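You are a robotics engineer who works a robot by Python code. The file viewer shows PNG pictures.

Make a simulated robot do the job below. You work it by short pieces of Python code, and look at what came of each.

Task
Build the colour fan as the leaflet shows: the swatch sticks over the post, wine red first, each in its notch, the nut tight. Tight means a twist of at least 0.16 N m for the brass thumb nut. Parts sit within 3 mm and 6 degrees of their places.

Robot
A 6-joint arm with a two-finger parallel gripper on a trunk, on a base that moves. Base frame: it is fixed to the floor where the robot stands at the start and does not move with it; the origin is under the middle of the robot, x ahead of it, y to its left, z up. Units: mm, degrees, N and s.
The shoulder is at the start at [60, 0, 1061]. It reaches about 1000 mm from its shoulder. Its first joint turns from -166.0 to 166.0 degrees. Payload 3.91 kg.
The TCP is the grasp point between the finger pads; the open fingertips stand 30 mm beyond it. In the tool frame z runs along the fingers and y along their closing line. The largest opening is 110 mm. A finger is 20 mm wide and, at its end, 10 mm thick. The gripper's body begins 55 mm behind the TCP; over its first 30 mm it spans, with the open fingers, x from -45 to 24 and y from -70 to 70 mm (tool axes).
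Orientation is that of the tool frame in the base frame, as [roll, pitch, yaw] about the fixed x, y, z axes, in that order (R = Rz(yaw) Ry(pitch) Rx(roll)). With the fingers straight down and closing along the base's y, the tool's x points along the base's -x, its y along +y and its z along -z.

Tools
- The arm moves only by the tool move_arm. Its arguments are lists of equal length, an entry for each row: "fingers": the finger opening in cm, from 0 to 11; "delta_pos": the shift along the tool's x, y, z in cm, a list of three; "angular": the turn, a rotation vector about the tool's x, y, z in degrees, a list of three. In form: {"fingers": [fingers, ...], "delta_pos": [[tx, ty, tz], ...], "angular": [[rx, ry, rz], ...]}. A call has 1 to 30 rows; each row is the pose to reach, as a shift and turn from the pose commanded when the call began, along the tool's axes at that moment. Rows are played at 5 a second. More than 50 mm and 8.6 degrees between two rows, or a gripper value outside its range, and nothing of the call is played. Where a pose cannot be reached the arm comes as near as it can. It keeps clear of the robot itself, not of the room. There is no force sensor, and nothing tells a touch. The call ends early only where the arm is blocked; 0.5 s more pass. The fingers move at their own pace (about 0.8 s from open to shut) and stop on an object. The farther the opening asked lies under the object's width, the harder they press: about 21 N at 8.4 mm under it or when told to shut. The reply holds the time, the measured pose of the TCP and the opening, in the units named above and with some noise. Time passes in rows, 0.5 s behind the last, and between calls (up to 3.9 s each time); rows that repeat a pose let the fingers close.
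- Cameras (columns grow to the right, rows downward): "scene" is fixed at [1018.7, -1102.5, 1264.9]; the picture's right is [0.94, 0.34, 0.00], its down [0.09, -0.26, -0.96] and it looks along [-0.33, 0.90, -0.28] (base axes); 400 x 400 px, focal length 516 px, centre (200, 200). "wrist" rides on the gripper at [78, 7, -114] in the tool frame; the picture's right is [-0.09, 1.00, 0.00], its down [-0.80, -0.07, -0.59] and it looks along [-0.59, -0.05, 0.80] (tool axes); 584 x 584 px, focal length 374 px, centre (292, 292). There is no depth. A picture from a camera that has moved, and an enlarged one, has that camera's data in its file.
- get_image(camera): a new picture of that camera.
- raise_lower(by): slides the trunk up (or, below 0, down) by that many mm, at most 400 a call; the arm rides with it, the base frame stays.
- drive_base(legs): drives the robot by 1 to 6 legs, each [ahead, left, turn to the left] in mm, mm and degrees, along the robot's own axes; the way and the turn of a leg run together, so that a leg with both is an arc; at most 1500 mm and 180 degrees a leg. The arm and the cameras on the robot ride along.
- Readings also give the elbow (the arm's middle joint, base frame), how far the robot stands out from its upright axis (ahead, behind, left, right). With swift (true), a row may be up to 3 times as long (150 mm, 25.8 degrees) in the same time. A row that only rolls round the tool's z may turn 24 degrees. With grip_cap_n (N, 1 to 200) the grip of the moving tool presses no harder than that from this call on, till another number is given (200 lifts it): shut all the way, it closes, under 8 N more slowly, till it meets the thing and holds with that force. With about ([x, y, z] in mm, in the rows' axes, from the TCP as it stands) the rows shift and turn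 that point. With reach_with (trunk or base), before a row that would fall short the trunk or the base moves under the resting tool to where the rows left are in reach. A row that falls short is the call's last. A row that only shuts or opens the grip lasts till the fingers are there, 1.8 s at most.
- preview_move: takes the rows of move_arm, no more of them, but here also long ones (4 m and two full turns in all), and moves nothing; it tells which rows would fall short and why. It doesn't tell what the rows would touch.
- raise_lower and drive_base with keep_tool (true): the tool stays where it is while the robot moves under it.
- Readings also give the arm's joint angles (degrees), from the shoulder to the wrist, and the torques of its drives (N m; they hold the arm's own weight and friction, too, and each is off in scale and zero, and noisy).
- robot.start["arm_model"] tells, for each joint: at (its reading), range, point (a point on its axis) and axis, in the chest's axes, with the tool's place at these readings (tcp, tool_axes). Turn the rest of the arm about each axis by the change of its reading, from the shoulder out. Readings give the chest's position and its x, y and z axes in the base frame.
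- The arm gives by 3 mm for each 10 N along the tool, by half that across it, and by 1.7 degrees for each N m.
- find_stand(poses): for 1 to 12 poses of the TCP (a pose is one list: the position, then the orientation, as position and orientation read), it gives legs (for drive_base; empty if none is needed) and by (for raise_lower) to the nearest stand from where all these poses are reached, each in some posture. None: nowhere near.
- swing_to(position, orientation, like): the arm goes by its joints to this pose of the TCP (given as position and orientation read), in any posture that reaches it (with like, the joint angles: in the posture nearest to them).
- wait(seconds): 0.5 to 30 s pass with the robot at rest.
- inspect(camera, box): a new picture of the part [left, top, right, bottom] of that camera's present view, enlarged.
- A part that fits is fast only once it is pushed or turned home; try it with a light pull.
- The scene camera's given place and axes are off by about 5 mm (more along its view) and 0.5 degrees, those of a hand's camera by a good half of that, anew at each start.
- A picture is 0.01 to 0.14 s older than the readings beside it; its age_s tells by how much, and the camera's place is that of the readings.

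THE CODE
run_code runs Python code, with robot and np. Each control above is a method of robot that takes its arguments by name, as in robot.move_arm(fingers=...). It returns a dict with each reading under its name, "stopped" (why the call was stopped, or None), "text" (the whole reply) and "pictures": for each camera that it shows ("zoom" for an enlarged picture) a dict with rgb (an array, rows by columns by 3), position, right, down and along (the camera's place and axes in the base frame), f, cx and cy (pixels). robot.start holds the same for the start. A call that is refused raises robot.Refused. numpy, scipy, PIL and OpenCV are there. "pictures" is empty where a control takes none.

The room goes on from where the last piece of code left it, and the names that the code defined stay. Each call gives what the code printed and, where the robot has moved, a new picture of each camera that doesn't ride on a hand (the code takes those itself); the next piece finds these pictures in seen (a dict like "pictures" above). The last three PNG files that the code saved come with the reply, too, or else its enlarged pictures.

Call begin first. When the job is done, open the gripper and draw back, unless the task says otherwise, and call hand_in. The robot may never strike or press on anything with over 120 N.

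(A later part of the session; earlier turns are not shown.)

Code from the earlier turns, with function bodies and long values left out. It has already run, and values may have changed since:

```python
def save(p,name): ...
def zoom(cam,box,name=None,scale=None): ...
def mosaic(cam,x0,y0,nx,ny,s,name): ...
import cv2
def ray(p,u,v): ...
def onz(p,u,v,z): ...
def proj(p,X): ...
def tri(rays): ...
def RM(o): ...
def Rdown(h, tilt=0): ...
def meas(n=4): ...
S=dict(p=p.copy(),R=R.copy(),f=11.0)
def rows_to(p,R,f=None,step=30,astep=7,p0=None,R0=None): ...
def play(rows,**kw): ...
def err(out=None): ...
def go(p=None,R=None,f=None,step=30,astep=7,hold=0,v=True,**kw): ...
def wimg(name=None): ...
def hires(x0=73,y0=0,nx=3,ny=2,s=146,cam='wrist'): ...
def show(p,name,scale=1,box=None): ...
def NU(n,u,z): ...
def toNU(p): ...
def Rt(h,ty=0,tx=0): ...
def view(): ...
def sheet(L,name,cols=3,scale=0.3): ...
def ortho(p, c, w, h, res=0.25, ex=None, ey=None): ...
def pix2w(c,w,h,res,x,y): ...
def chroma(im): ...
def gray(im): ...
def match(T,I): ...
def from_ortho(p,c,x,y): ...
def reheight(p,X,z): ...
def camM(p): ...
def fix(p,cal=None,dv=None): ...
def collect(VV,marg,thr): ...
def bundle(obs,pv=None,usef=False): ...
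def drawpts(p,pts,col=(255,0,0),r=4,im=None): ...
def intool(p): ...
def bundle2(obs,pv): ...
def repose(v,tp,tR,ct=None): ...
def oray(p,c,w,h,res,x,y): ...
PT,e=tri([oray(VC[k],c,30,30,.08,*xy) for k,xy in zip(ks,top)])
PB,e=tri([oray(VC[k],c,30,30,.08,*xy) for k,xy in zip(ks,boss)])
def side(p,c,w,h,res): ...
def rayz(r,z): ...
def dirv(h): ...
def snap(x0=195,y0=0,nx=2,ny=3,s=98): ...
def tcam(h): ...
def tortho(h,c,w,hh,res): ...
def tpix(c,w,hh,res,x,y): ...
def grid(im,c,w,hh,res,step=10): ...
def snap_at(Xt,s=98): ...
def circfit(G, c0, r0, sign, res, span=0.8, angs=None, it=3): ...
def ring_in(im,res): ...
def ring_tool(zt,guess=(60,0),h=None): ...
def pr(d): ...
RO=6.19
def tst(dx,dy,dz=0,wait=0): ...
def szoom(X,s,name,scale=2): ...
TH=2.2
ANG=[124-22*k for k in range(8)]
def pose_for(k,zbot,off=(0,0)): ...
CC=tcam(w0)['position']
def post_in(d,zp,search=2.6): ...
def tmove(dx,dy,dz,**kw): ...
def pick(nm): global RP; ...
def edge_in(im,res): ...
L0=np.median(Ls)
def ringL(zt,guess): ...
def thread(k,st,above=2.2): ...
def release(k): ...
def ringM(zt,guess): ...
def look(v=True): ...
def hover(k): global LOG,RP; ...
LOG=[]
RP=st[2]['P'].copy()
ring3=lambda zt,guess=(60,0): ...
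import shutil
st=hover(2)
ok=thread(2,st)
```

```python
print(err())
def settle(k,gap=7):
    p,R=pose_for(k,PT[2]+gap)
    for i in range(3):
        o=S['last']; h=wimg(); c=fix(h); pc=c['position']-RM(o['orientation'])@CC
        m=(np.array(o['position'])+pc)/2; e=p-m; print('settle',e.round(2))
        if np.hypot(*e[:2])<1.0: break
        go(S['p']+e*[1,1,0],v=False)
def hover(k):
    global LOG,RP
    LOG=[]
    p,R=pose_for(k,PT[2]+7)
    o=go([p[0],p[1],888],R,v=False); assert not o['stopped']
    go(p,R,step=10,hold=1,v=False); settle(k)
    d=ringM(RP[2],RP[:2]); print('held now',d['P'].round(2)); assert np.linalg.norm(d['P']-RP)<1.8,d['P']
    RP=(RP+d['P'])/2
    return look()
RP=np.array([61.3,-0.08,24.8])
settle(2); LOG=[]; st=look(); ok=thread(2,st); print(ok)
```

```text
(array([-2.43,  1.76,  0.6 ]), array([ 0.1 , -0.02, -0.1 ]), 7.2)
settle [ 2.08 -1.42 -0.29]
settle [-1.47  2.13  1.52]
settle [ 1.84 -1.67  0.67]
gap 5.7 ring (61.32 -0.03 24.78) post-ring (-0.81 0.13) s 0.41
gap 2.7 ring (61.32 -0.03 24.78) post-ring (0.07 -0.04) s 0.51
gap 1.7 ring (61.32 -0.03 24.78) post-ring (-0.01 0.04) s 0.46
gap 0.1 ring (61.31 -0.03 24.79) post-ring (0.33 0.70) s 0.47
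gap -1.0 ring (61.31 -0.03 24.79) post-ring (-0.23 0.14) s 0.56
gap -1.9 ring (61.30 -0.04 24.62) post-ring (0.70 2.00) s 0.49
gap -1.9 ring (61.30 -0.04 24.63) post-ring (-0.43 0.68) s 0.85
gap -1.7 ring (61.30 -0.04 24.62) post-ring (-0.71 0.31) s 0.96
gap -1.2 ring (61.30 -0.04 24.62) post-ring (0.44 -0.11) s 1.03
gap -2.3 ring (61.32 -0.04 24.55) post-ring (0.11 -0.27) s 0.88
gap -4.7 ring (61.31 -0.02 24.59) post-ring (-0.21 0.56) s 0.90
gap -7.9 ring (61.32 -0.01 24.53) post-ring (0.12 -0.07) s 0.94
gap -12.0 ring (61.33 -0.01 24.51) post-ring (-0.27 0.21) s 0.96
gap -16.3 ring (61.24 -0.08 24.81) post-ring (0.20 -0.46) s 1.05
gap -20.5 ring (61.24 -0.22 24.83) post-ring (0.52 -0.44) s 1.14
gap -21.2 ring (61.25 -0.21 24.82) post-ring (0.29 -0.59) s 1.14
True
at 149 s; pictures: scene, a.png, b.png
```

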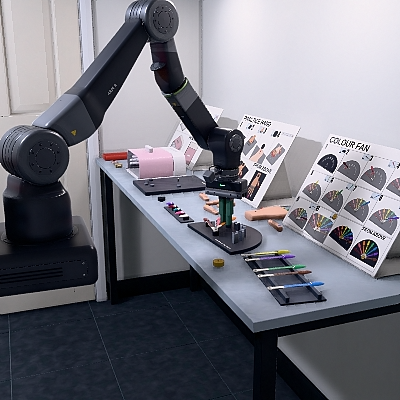

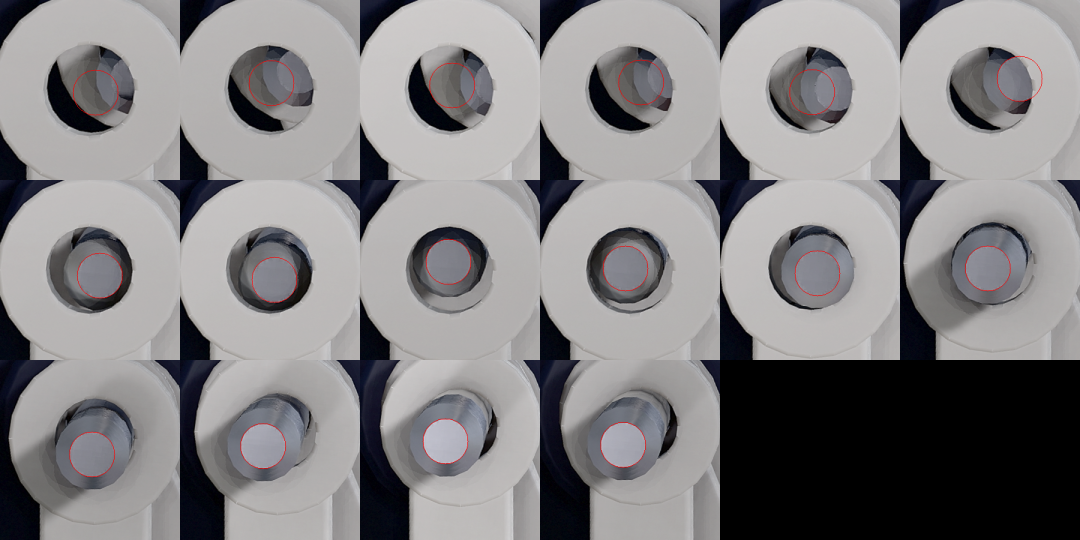

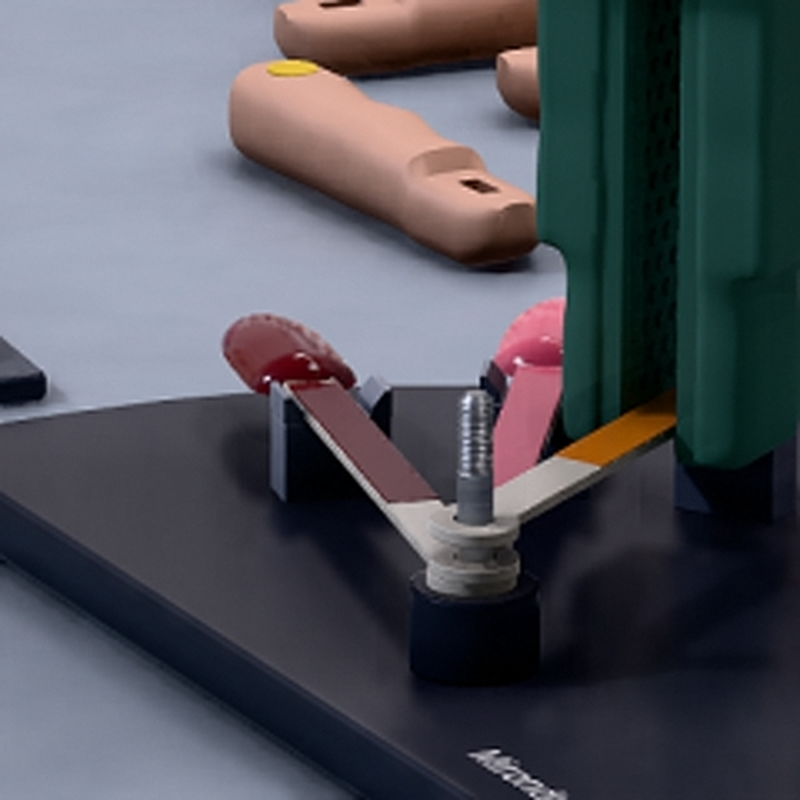

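```python
e=np.array([0.29,-0.59]); tmove(e[0]*.5,e[1]*.5,1.5); st=look()
zs=szoom(PT+[0,0,-10],40,'b.png')
release(2)
```

```text
gap -22.5 ring (61.29 -0.19 24.68) post-ring (0.37 0.07) s 1.12
open 11.1
at 153 s; pictures: scene, b.png, c.png, d.png
```

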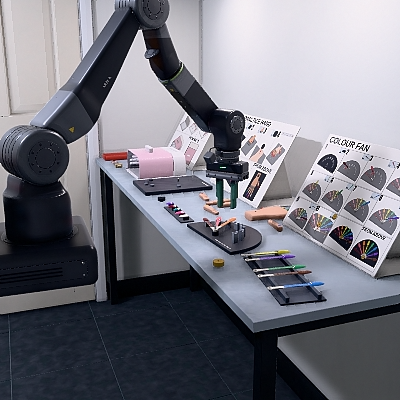

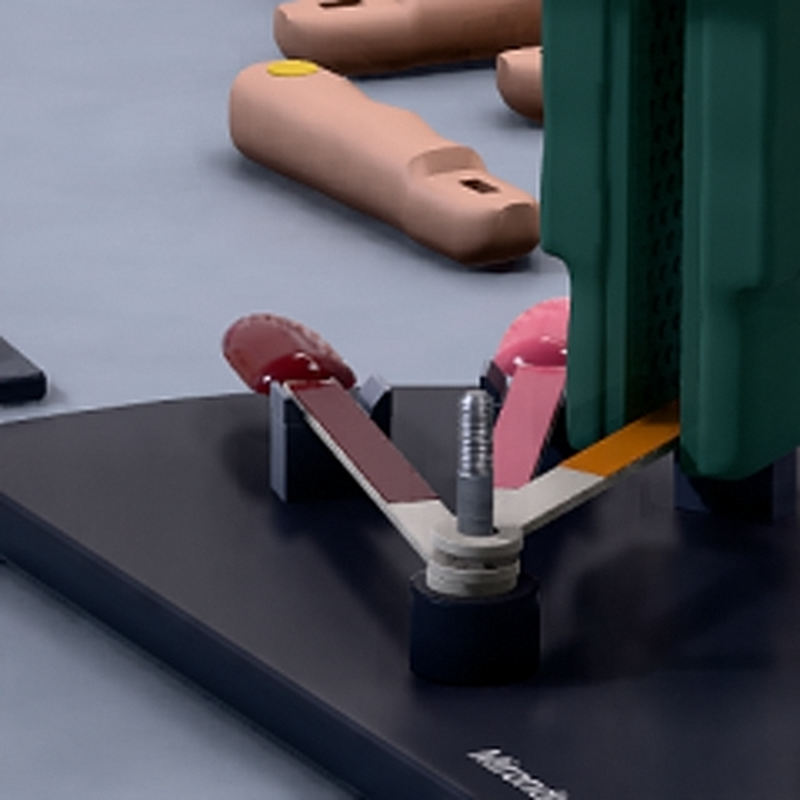

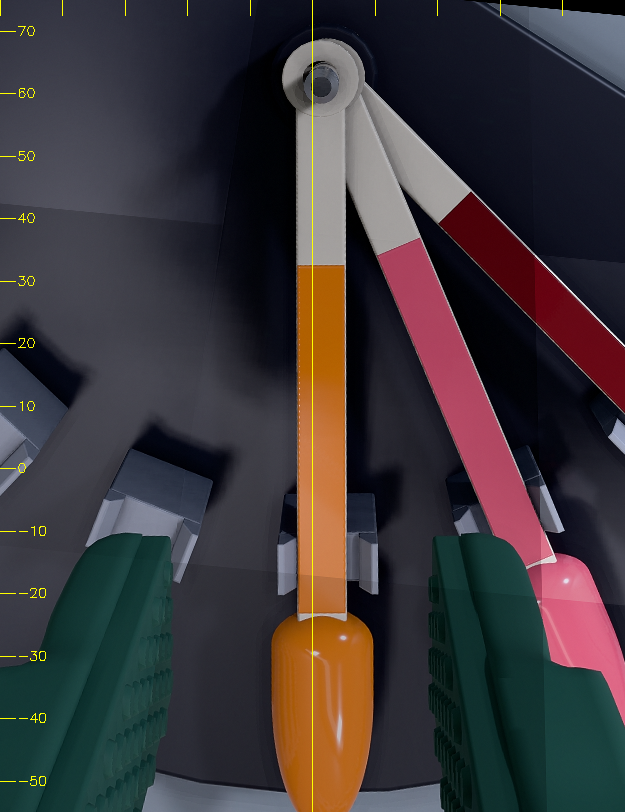

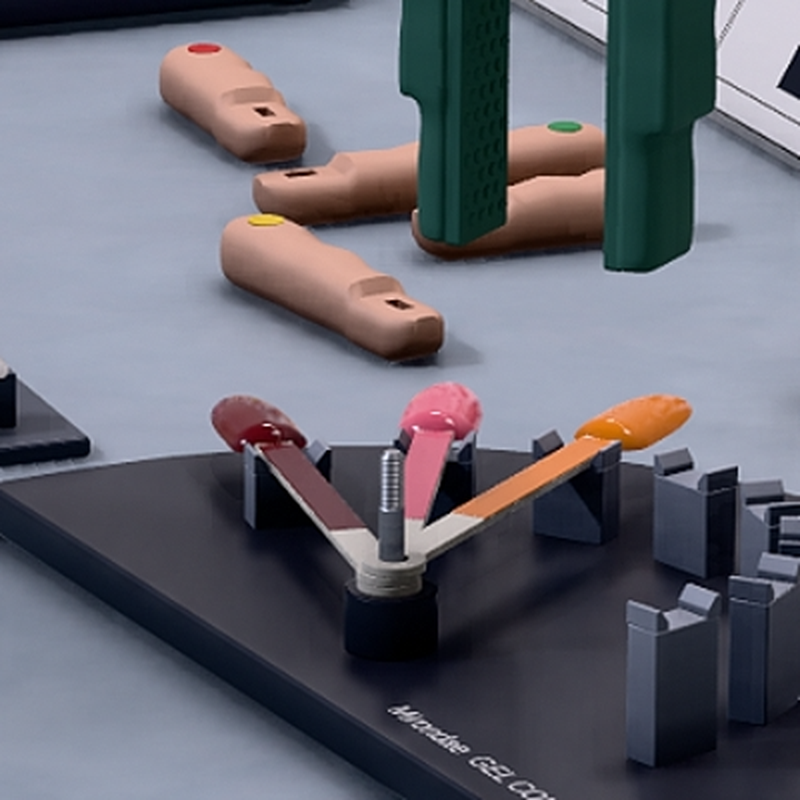

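```python
go(f=9,hold=1,v=False)
def notchview(ks,name,h=None):
    L=[]
    for k in ks:
        X=PT+78*dirv(ANG[k]); X[2]=PB[2]+TH*(k+1); o=S['last']
        Xt=RM(o['orientation']).T@(X-o['position']); hh=fix(snap_at(Xt,100))
        L.append(ortho(hh,X,26,26,0.06,dirv(ANG[k]-90),-dirv(ANG[k])))
    sheet(L,name,min(4,len(L)),1)
notchview([0,1,2],'a.png')
zs=zoom('scene',[202,214,232,244],'b.png',2)
```

```text
at 154 s; pictures: scene, a.png, b.png
```

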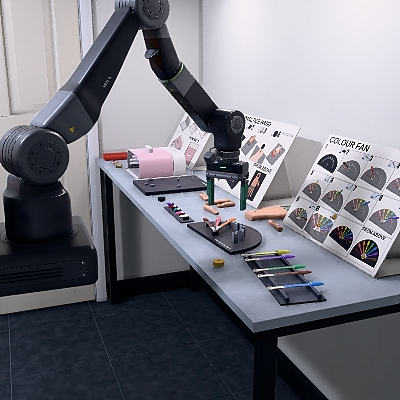

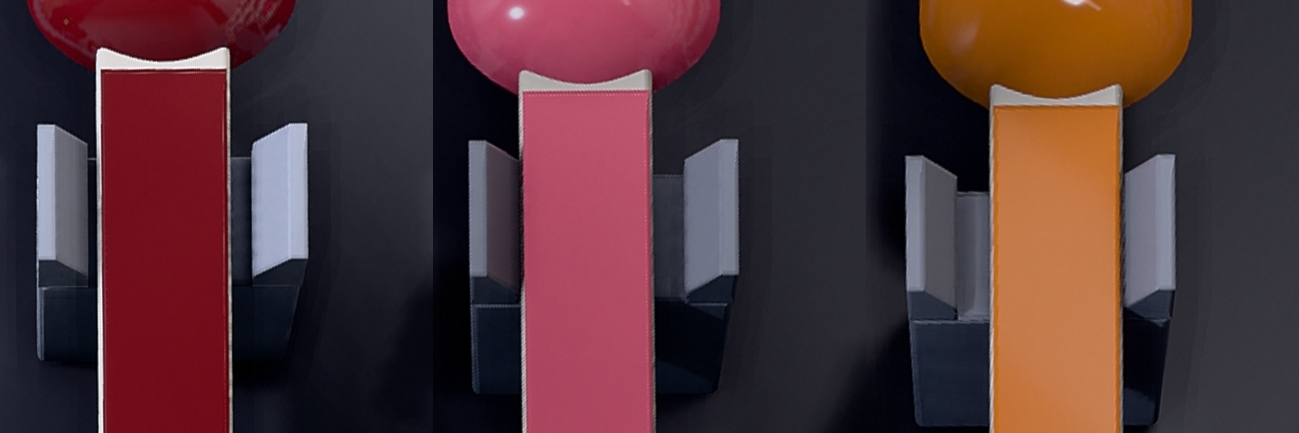

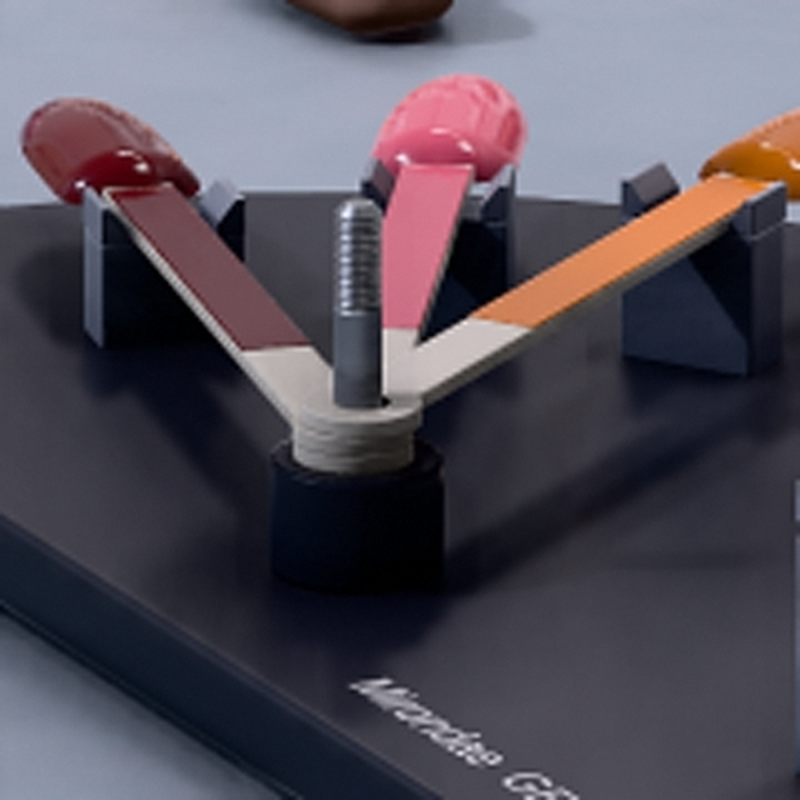

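```python
PT=PT+[-1.05,0.15,0]; PB=PB+[-1.05,0.15,0]
ZG=27.2; ZOFF=-0.3; BIAS=[]
def look(v=True):
    d=ringM(RP[2],RP[:2]); o=S['last']; Rm=RM(o['orientation']); pc=fix(d['h'])['position']-Rm@CC
    m=(np.array(o['position'])+pc)/2
    z=(S['p'][2]+2*m[2])/3+ZOFF; gap=z-RP[2]-TH-PT[2]
    X,s,vis=post_in(d,z-PT[2]); e=(X-RP)[:2]; LOG.append(vis)
    er=(S['R'].T@(PT-m)-RP)[:2]
    if v: print('gap %.1f ring (%.2f %.2f %.2f) post-ring (%.2f %.2f) s %.2f by readings (%.1f %.1f)'%(gap,*d['P'],*e,s,*er))
    if s<0.72 and gap>-3: e=er
    return e,s,d,gap
def hover(k):
    global LOG,RP
    LOG=[]
    p,R=pose_for(k,PT[2]+6)
    o=go([p[0],p[1],888],R,v=False); assert not o['stopped']
    go(p,R,step=10,hold=1,v=False)
    d=ringM(RP[2],RP[:2]); print('held now',d['P'].round(2)); assert np.linalg.norm(d['P']-RP)<1.8,d['P']
    RP=(RP+d['P'])/2
    return look()
def thread(k,st):
    above=max(2.0,30-RP[2]-TH+0.9); print('above',round(above,1))
    e,s,d,gap=st; gend=PB[2]+TH*k-PT[2]+above; ok=False
    for i in range(36):
        m=np.hypot(*e)
        if gap>4: dz=gap-3
        elif gap>-3.5: dz=1.4 if (m<0.65 and s>0.72) else 0
        else: dz=min(3.5,gap-gend)
        tmove(e[0]*.55,e[1]*.55,dz); e,s,d,gap=look()
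        if np.linalg.norm(d['P']-RP)>1.3 or (np.hypot(*e)>2.0 and gap<1.5): print('check'); break
        if gap<gend+0.5: ok=True; break
    sheet(LOG,'a.png',7,0.6)
    zs=szoom(PT+[0,0,-10],40,'b.png')
    return ok
pick('yellow')
shutil.copy('b.png','e.png')
st=hover(3); ok=thread(3,st); print(ok)
```

```text
hover [61.87 -2.03 42.84] 0.89
 low [61.31  1.36 26.76]
 low [61.25  1.34 26.87]
 low [61.51 -0.82 27.22]
 low [6.121e+01 6.000e-02 2.752e+01]
width 7.1
held [61.01 -0.15 27.09] 0.85 7.1
held now [ 6.089e+01 -6.000e-02  2.747e+01]
gap 5.1 ring (60.88 -0.07 27.49) post-ring (0.44 -0.97) s 0.83 by readings (0.3 -0.9)
above 2.0
gap 2.8 ring (60.94 -0.06 27.28) post-ring (-0.16 -0.05) s 1.13 by readings (-0.8 0.5)
gap 2.2 ring (60.95 -0.05 27.27) post-ring (-0.39 -0.01) s 1.21 by readings (0.3 1.0)
gap 0.4 ring (60.95 -0.05 27.27) post-ring (0.12 0.65) s 0.94 by readings (0.7 0.9)
gap 0.6 ring (60.94 -0.05 27.29) post-ring (0.07 -0.23) s 1.08 by readings (0.0 -0.9)
gap -1.0 ring (60.95 -0.04 27.27) post-ring (0.24 0.36) s 1.08 by readings (0.4 0.0)
gap -1.4 ring (60.93 -0.04 27.33) post-ring (0.59 0.10) s 1.07 by readings (0.7 0.6)
gap -3.8 ring (60.91 -0.05 27.39) post-ring (0.43 -0.37) s 1.31 by readings (-0.7 0.3)
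gap -6.6 ring (60.95 -0.04 27.27) post-ring (0.50 0.12) s 1.19 by readings (0.4 0.4)
gap -11.3 ring (60.95 -0.04 27.25) post-ring (-0.53 -0.27) s 1.14 by readings (-0.7 -0.0)
gap -14.7 ring (60.95 -0.04 27.24) post-ring (-0.21 0.29) s 1.13 by readings (-0.8 0.8)
gap -18.1 ring (61.80 -0.07 24.45) post-ring (0.48 -0.02) s 1.16 by readings (0.0 0.5)
check
False
at 173 s; pictures: scene, e.png, a.png, b.png
```

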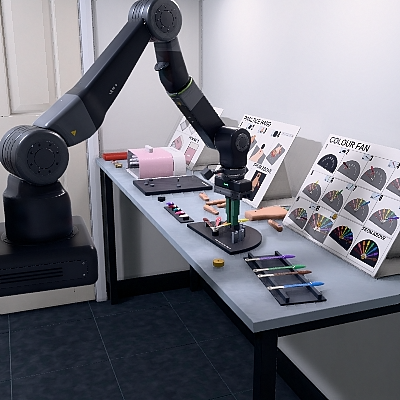

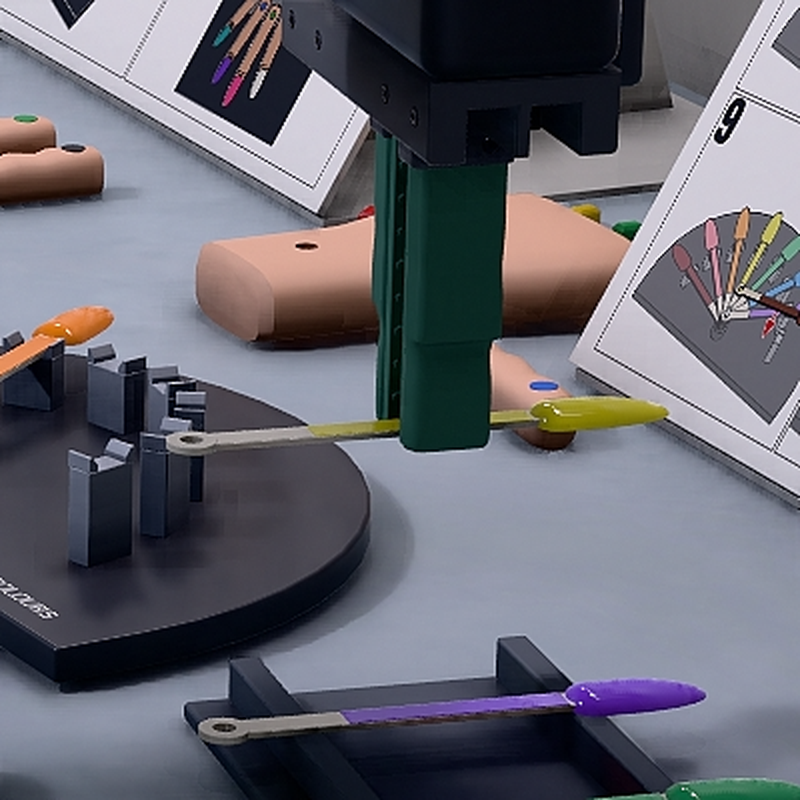

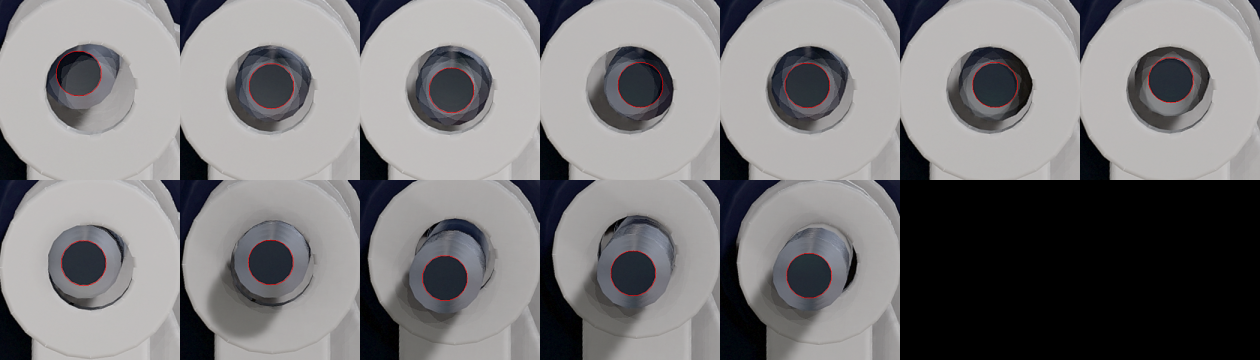

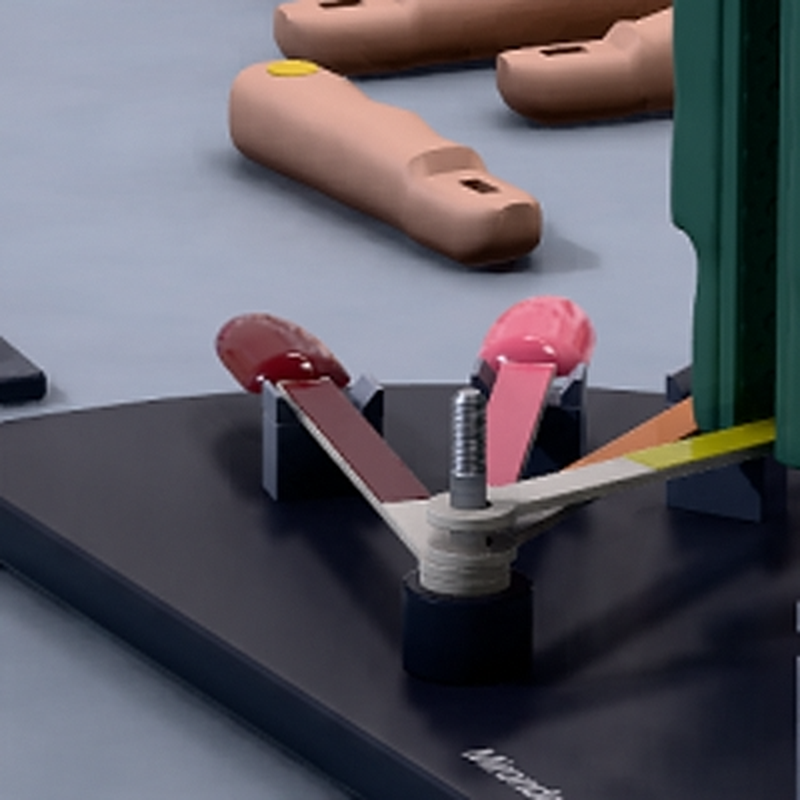

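```python
d=ringM(RP[2],RP[:2]); pr(d); print(RP)
im=d['im'].copy(); cv2.circle(im,(260,260),int(RO/.05),(255,0,0),1); show(im,'a.png',1.5)
h=snap(); show(grid(tortho(h,[30,0,RP[2]],60,100,0.1),[30,0,RP[2]],60,100,0.1),'c.png')
zs=szoom(PT+[20,30,-10],56,'b.png')
```

```text
{'X': [61.578, -0.179, 27.278], 'P': [61.803, -0.069, 24.445], 'L': 30.597999572753906, 'eo': 0.039}
[60.94576506 -0.10485237 27.27770029]
at 173 s; pictures: a.png, c.png, b.png
```

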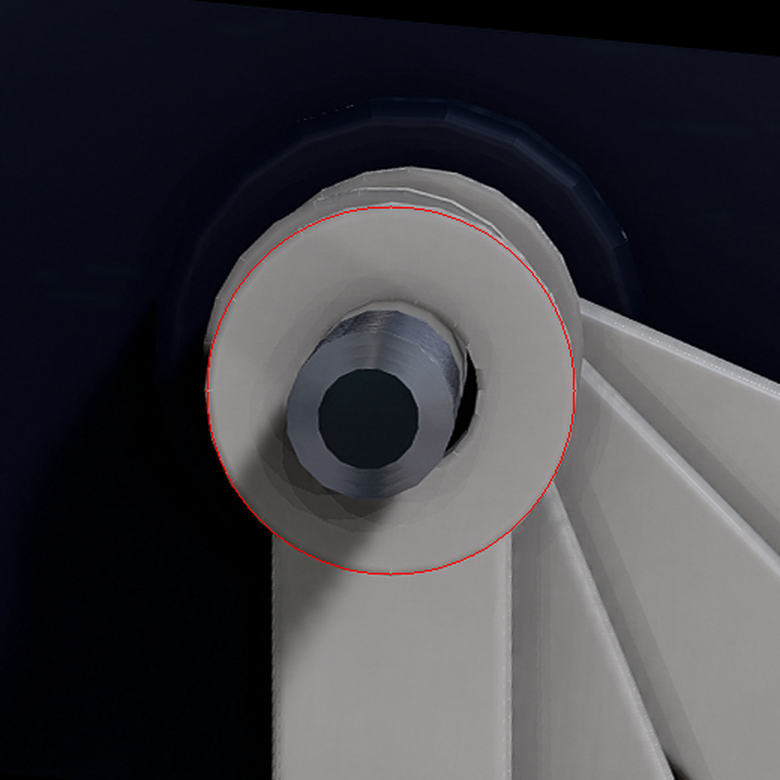

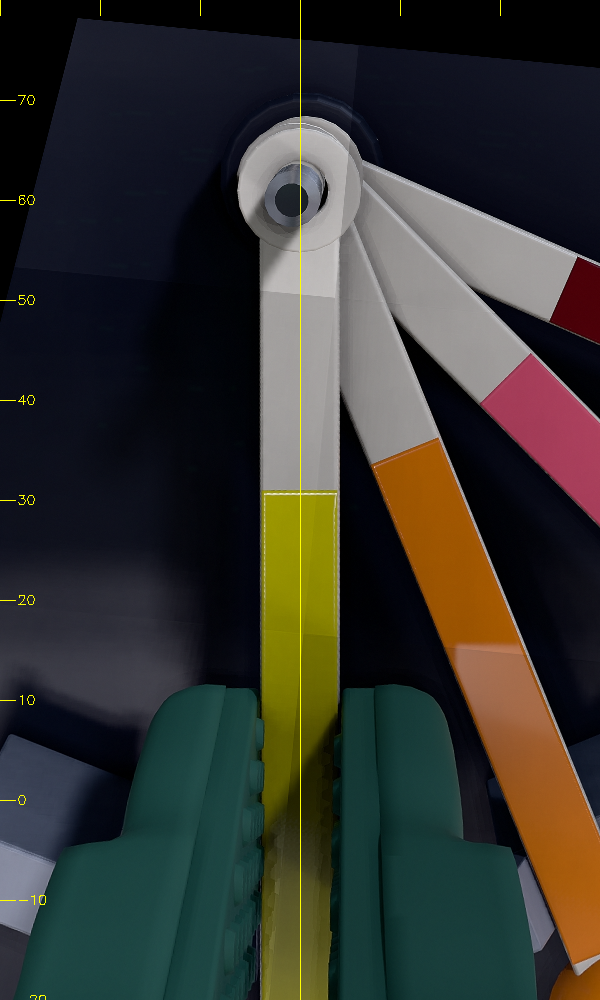

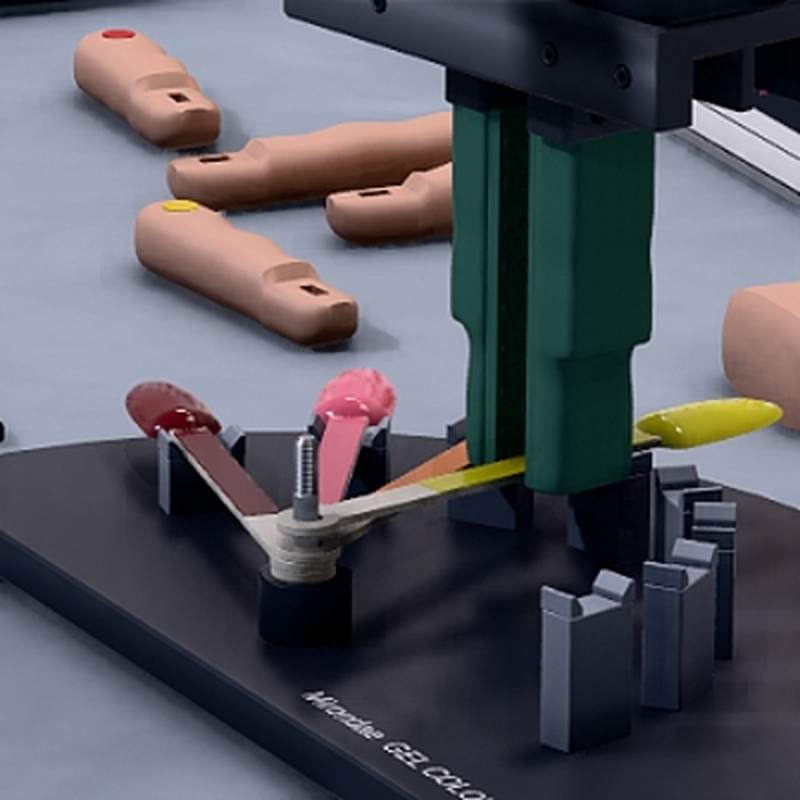

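```python
def edge_x():
    c2=RP-[30,0,0]; y=edge_in(tortho(snap_at(c2,60),c2,10,10,0.05),0.05); return -(y*.05-5)+L0-30
def look(v=True):
    d=dict(h=snap_at(RP),P=RP.copy()); sl=edge_x(); d['slip']=sl
    o=S['last']; Rm=RM(o['orientation']); pc=fix(d['h'])['position']-Rm@CC
    m=(np.array(o['position'])+pc)/2
    z=(S['p'][2]+2*m[2])/3+ZOFF; gap=z-RP[2]-TH-PT[2]
    X,s,vis=post_in(d,z-PT[2]); e=(X-RP)[:2]; LOG.append(vis)
    er=(S['R'].T@(PT-m)-RP)[:2]
    if v: print('gap %.1f slip %.2f post-ring (%.2f %.2f) s %.2f by readings (%.1f %.1f)'%(gap,sl,*e,s,*er))
    if s<0.72 and gap>-3: e=er
    return e,s,d,gap
def thread(k,st):
    above=max(2.0,30-RP[2]-TH+1.2); print('above',round(above,1))
    e,s,d,gap=st; gend=PB[2]+TH*k-PT[2]+above; ok=False; sl0=d['slip']
    for i in range(36):
        m=np.hypot(*e)
        if gap>4: dz=gap-3
        elif gap>-3.5: dz=1.4 if (m<0.65 and s>0.72) else 0
        else: dz=min(3.5,gap-gend)
        tmove(e[0]*.55,e[1]*.55,dz); e,s,d,gap=look()
        if abs(d['slip']-sl0)>0.3 or (np.hypot(*e)>2.0 and gap<1.5): print('check'); break
        if gap<gend+0.5: ok=True; break
    sheet(LOG,'a.png',7,0.6)
    zs=szoom(PT+[0,0,-10],40,'b.png')
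    return ok
st=look(); e=st[0]; tmove(e[0]*.5,e[1]*.5,1.5); st=look()
zs=szoom(PT+[0,0,-10],40,'b.png')
release(3)
```

```text
gap -18.1 slip -0.00 post-ring (0.50 -0.02) s 1.15 by readings (0.0 0.5)
gap -18.4 slip -0.00 post-ring (0.18 -0.18) s 1.18 by readings (-0.1 0.4)
open 11.0
at 177 s; pictures: scene, b.png, c.png, d.png
```

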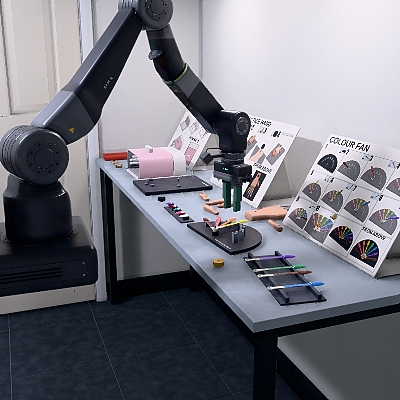

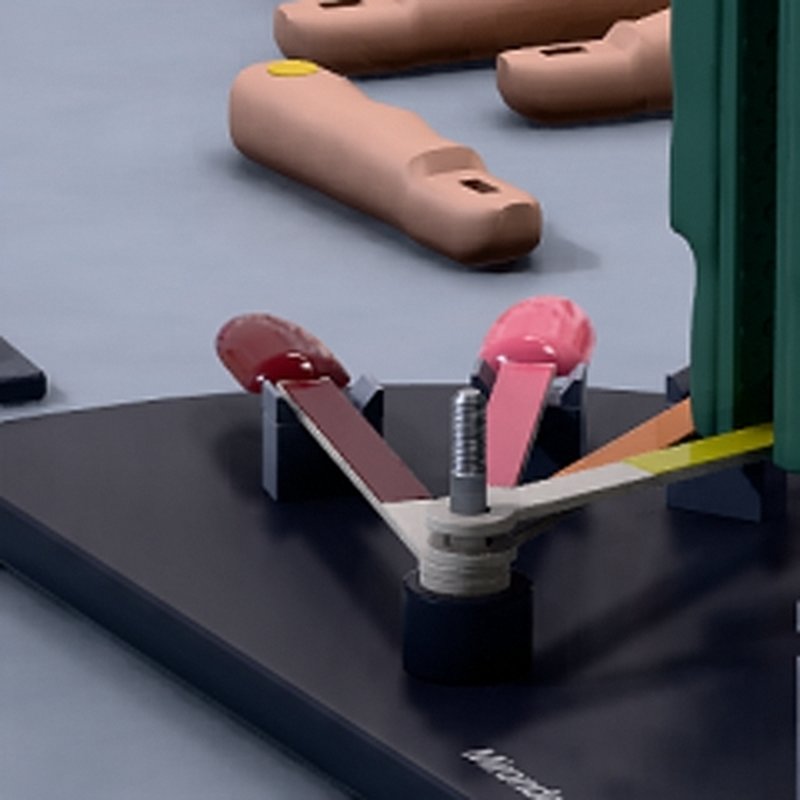

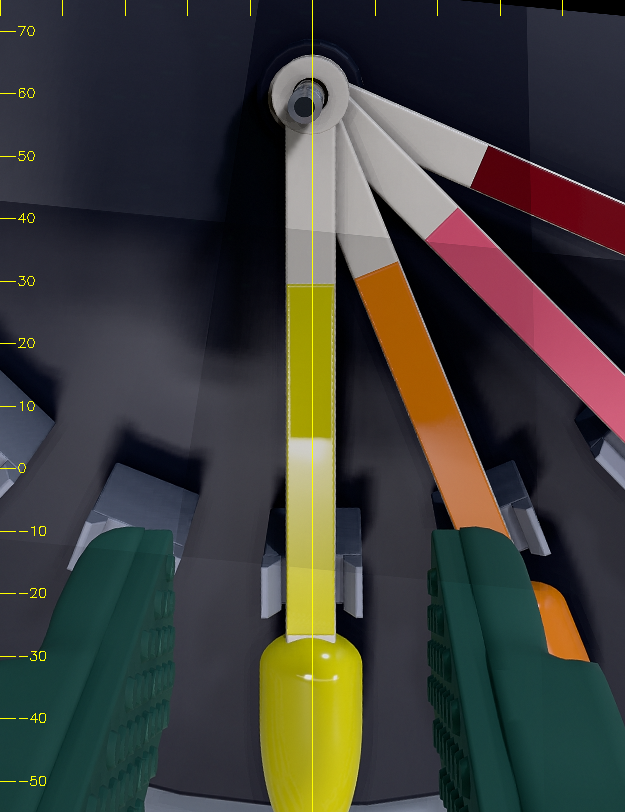

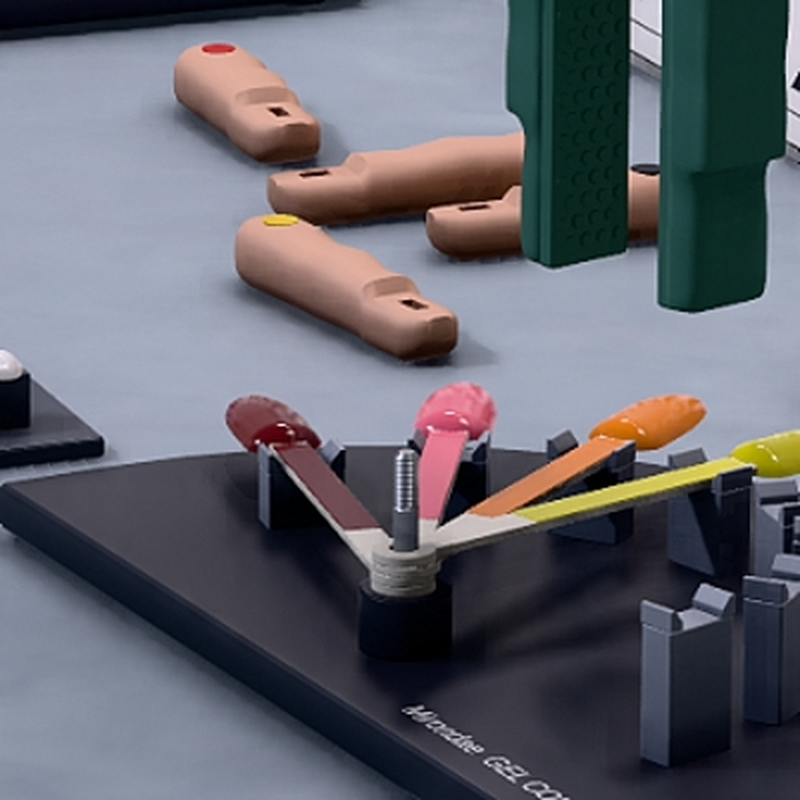

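```python
pick('green')
shutil.copy('b.png','e.png')
st=hover(4); ok=thread(4,st); print(ok)
```

```text
hover [61.82 -1.42 42.63] 0.86
 low [62.54 -0.14 27.77]
 low [60.51 -0.36 27.4 ]
width 7.2
held [60.4   0.1  25.75] 0.73 7.2
held now [6.032e+01 6.000e-02 2.598e+01]
gap 4.9 slip -0.00 post-ring (-0.61 0.12) s 1.01 by readings (-0.0 1.1)
above 3.1
gap 3.5 slip -0.00 post-ring (0.56 -0.43) s 0.96 by readings (-0.0 -0.1)
gap 3.5 slip -0.00 post-ring (-0.08 -0.19) s 1.02 by readings (0.3 0.1)
gap 2.8 slip -0.00 post-ring (-0.26 -0.96) s 0.92 by readings (0.5 -0.4)
gap 2.8 slip -0.00 post-ring (-0.26 -1.00) s 0.93 by readings (0.5 -0.4)
gap 1.9 slip -0.00 post-ring (-0.34 0.67) s 0.90 by readings (-1.0 0.9)
gap 2.0 slip -0.00 post-ring (-0.35 0.71) s 0.89 by readings (-1.0 0.9)
gap 1.7 slip -0.00 post-ring (0.52 0.24) s 1.00 by readings (-0.2 0.3)
gap 0.6 slip -0.00 post-ring (0.17 0.32) s 0.97 by readings (-0.4 1.2)
gap -1.2 slip -0.00 post-ring (0.61 0.14) s 1.03 by readings (0.9 1.3)
gap -1.7 slip -0.00 post-ring (0.18 0.24) s 1.11 by readings (-0.3 0.4)
gap -4.0 slip -0.00 post-ring (-0.18 -0.54) s 1.27 by readings (-0.1 -0.7)
gap -7.3 slip -0.00 post-ring (0.38 0.02) s 1.15 by readings (0.3 0.3)
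gap -10.1 slip -0.00 post-ring (-0.42 0.26) s 1.11 by readings (-1.1 1.0)
gap -12.6 slip -0.00 post-ring (0.10 0.54) s 1.05 by readings (0.3 0.7)
gap -16.6 slip -0.00 post-ring (0.62 -0.10) s 1.13 by readings (0.4 0.7)
True
at 199 s; pictures: scene, e.png, a.png, b.png
```

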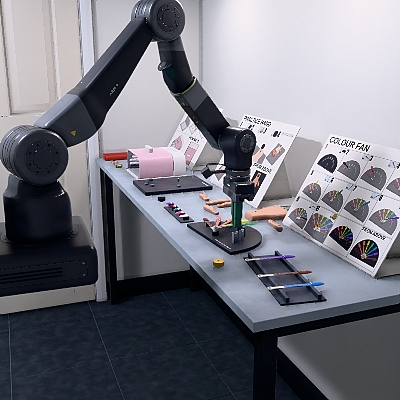

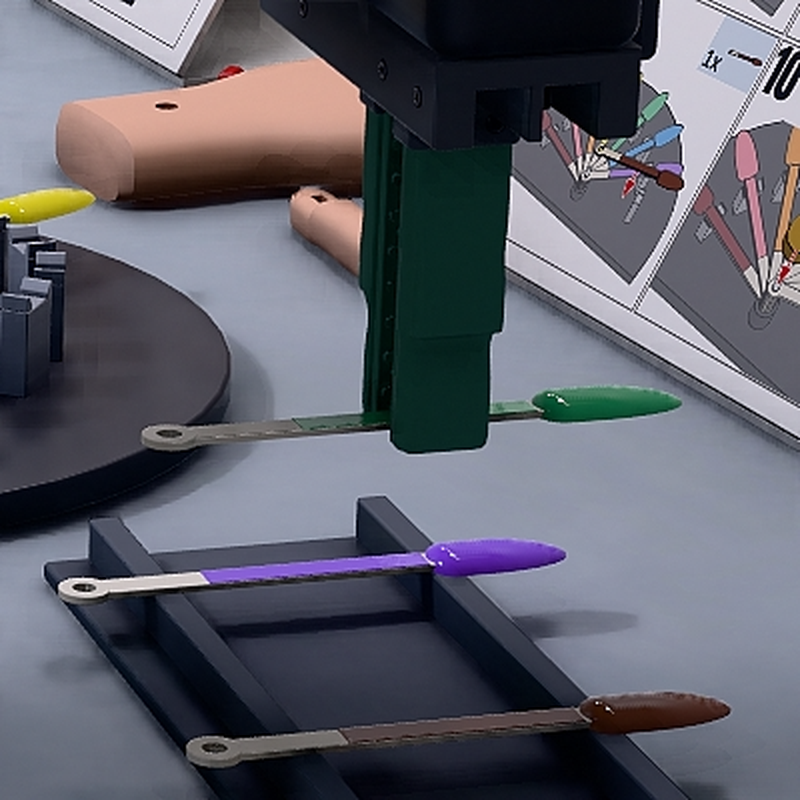

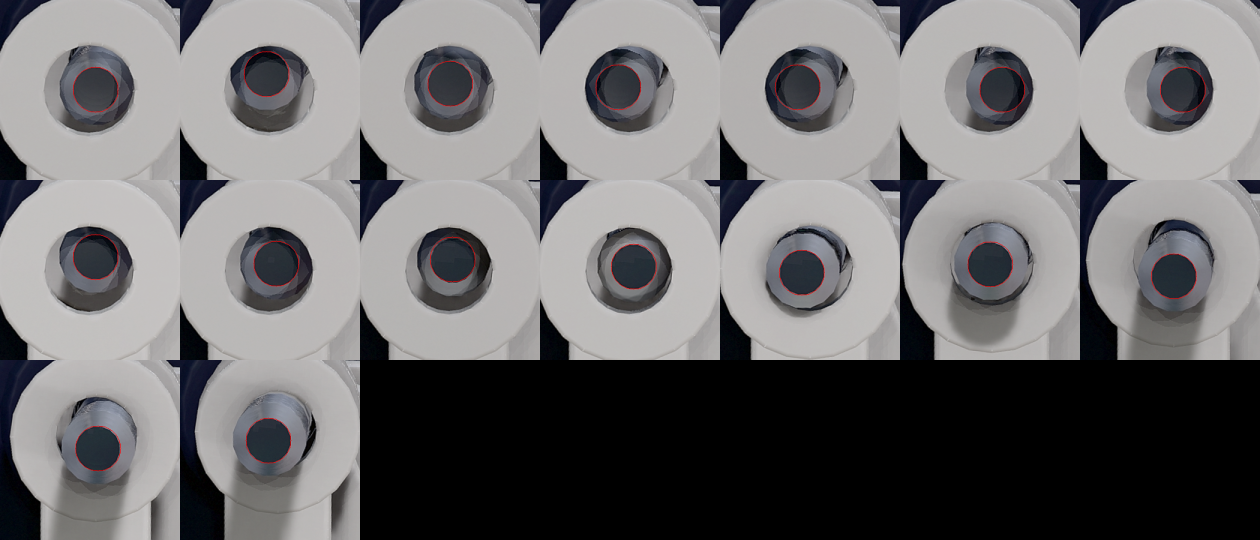

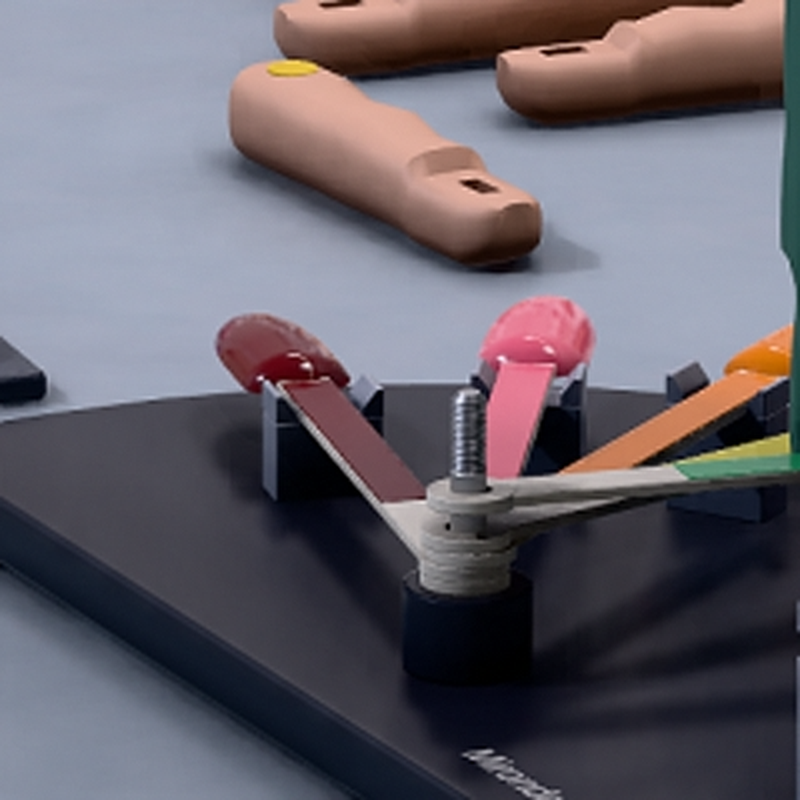

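```python
TH=2.05; ZOFF=0.0
tmove(0.3,0,1.0); st=look(); release(4)
```

```text
gap -16.8 slip -0.00 post-ring (0.26 0.06) s 1.12 by readings (-0.2 0.7)
open 10.8
at 202 s; pictures: scene, c.png, d.png
```

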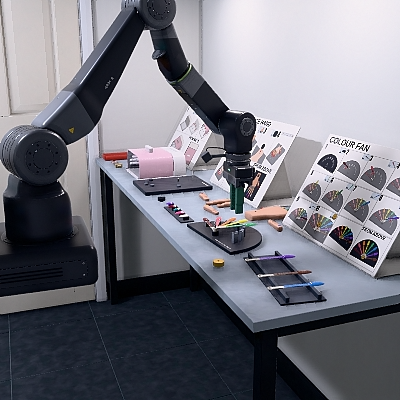

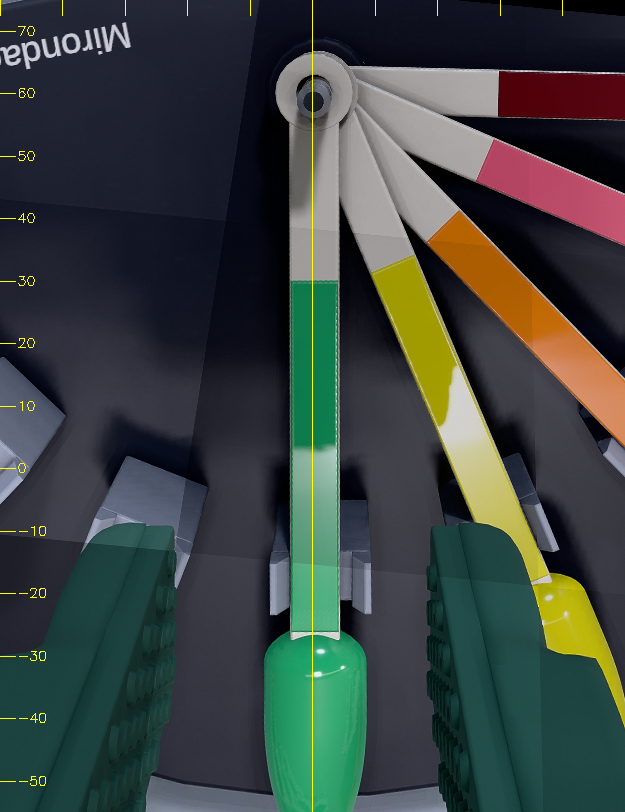

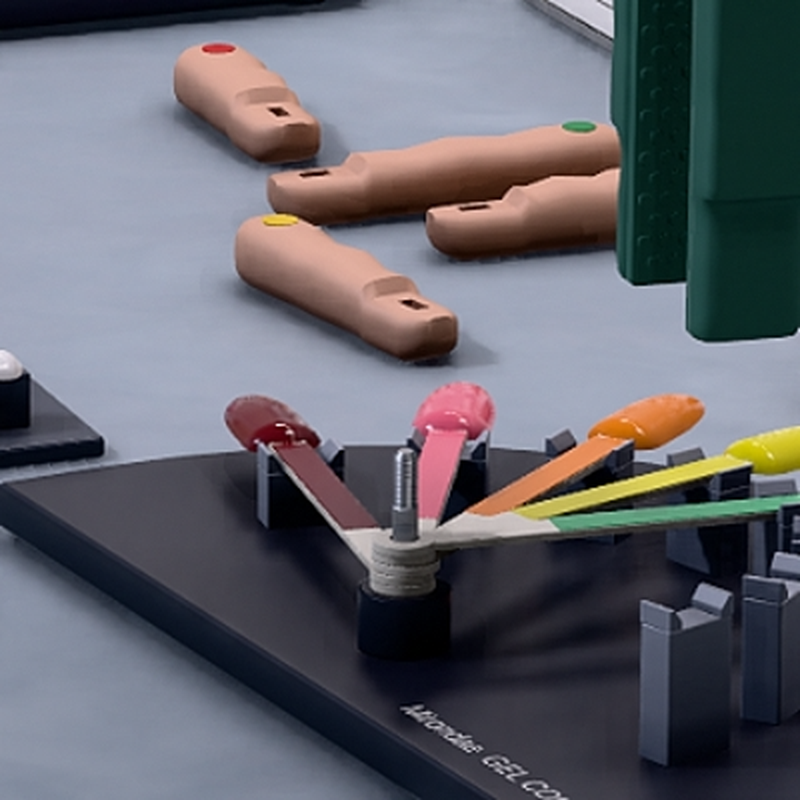

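```python
pick('blue')
shutil.copy('b.png','e.png')
st=hover(5); ok=thread(5,st); print(ok)
```

```text
hover [ 6.224e+01 -3.000e-02  4.319e+01] 0.89
 low [60.3  -0.68 26.69]
 low [ 6.132e+01 -1.000e-02  2.788e+01]
 low [ 6.130e+01 -3.000e-02  2.786e+01]
 low [61.44 -0.56 26.86]
width 7.1
held [6.139e+01 5.000e-02 2.625e+01] 0.89 7.1
held now [61.3  -0.   26.43]
gap 5.6 slip -0.01 post-ring (0.44 0.01) s 0.75 by readings (1.1 0.3)
above 2.8
gap 2.4 slip -0.01 post-ring (-1.06 0.29) s 0.59 by readings (-1.1 0.1)
gap 2.7 slip -0.01 post-ring (-0.01 0.48) s 0.76 by readings (-0.3 0.0)
gap 1.5 slip -0.01 post-ring (0.77 -0.11) s 0.79 by readings (-0.3 -0.8)
gap 1.7 slip -0.01 post-ring (-0.69 0.44) s 0.71 by readings (-0.6 -0.9)
gap 1.7 slip -0.01 post-ring (-0.09 0.64) s 0.71 by readings (0.6 0.5)
gap 1.7 slip -0.01 post-ring (0.03 0.64) s 0.73 by readings (0.6 0.5)
gap 0.5 slip -0.01 post-ring (0.73 -0.04) s 0.82 by readings (0.4 -1.1)
gap 0.5 slip -0.01 post-ring (0.65 -0.08) s 0.85 by readings (0.3 -1.0)
gap 0.5 slip -0.01 post-ring (-0.83 -0.48) s 0.71 by readings (-1.7 0.1)
gap 0.7 slip -0.01 post-ring (0.24 -0.24) s 0.65 by readings (1.7 -1.4)
check
False
at 222 s; pictures: scene, e.png, a.png, b.png
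```

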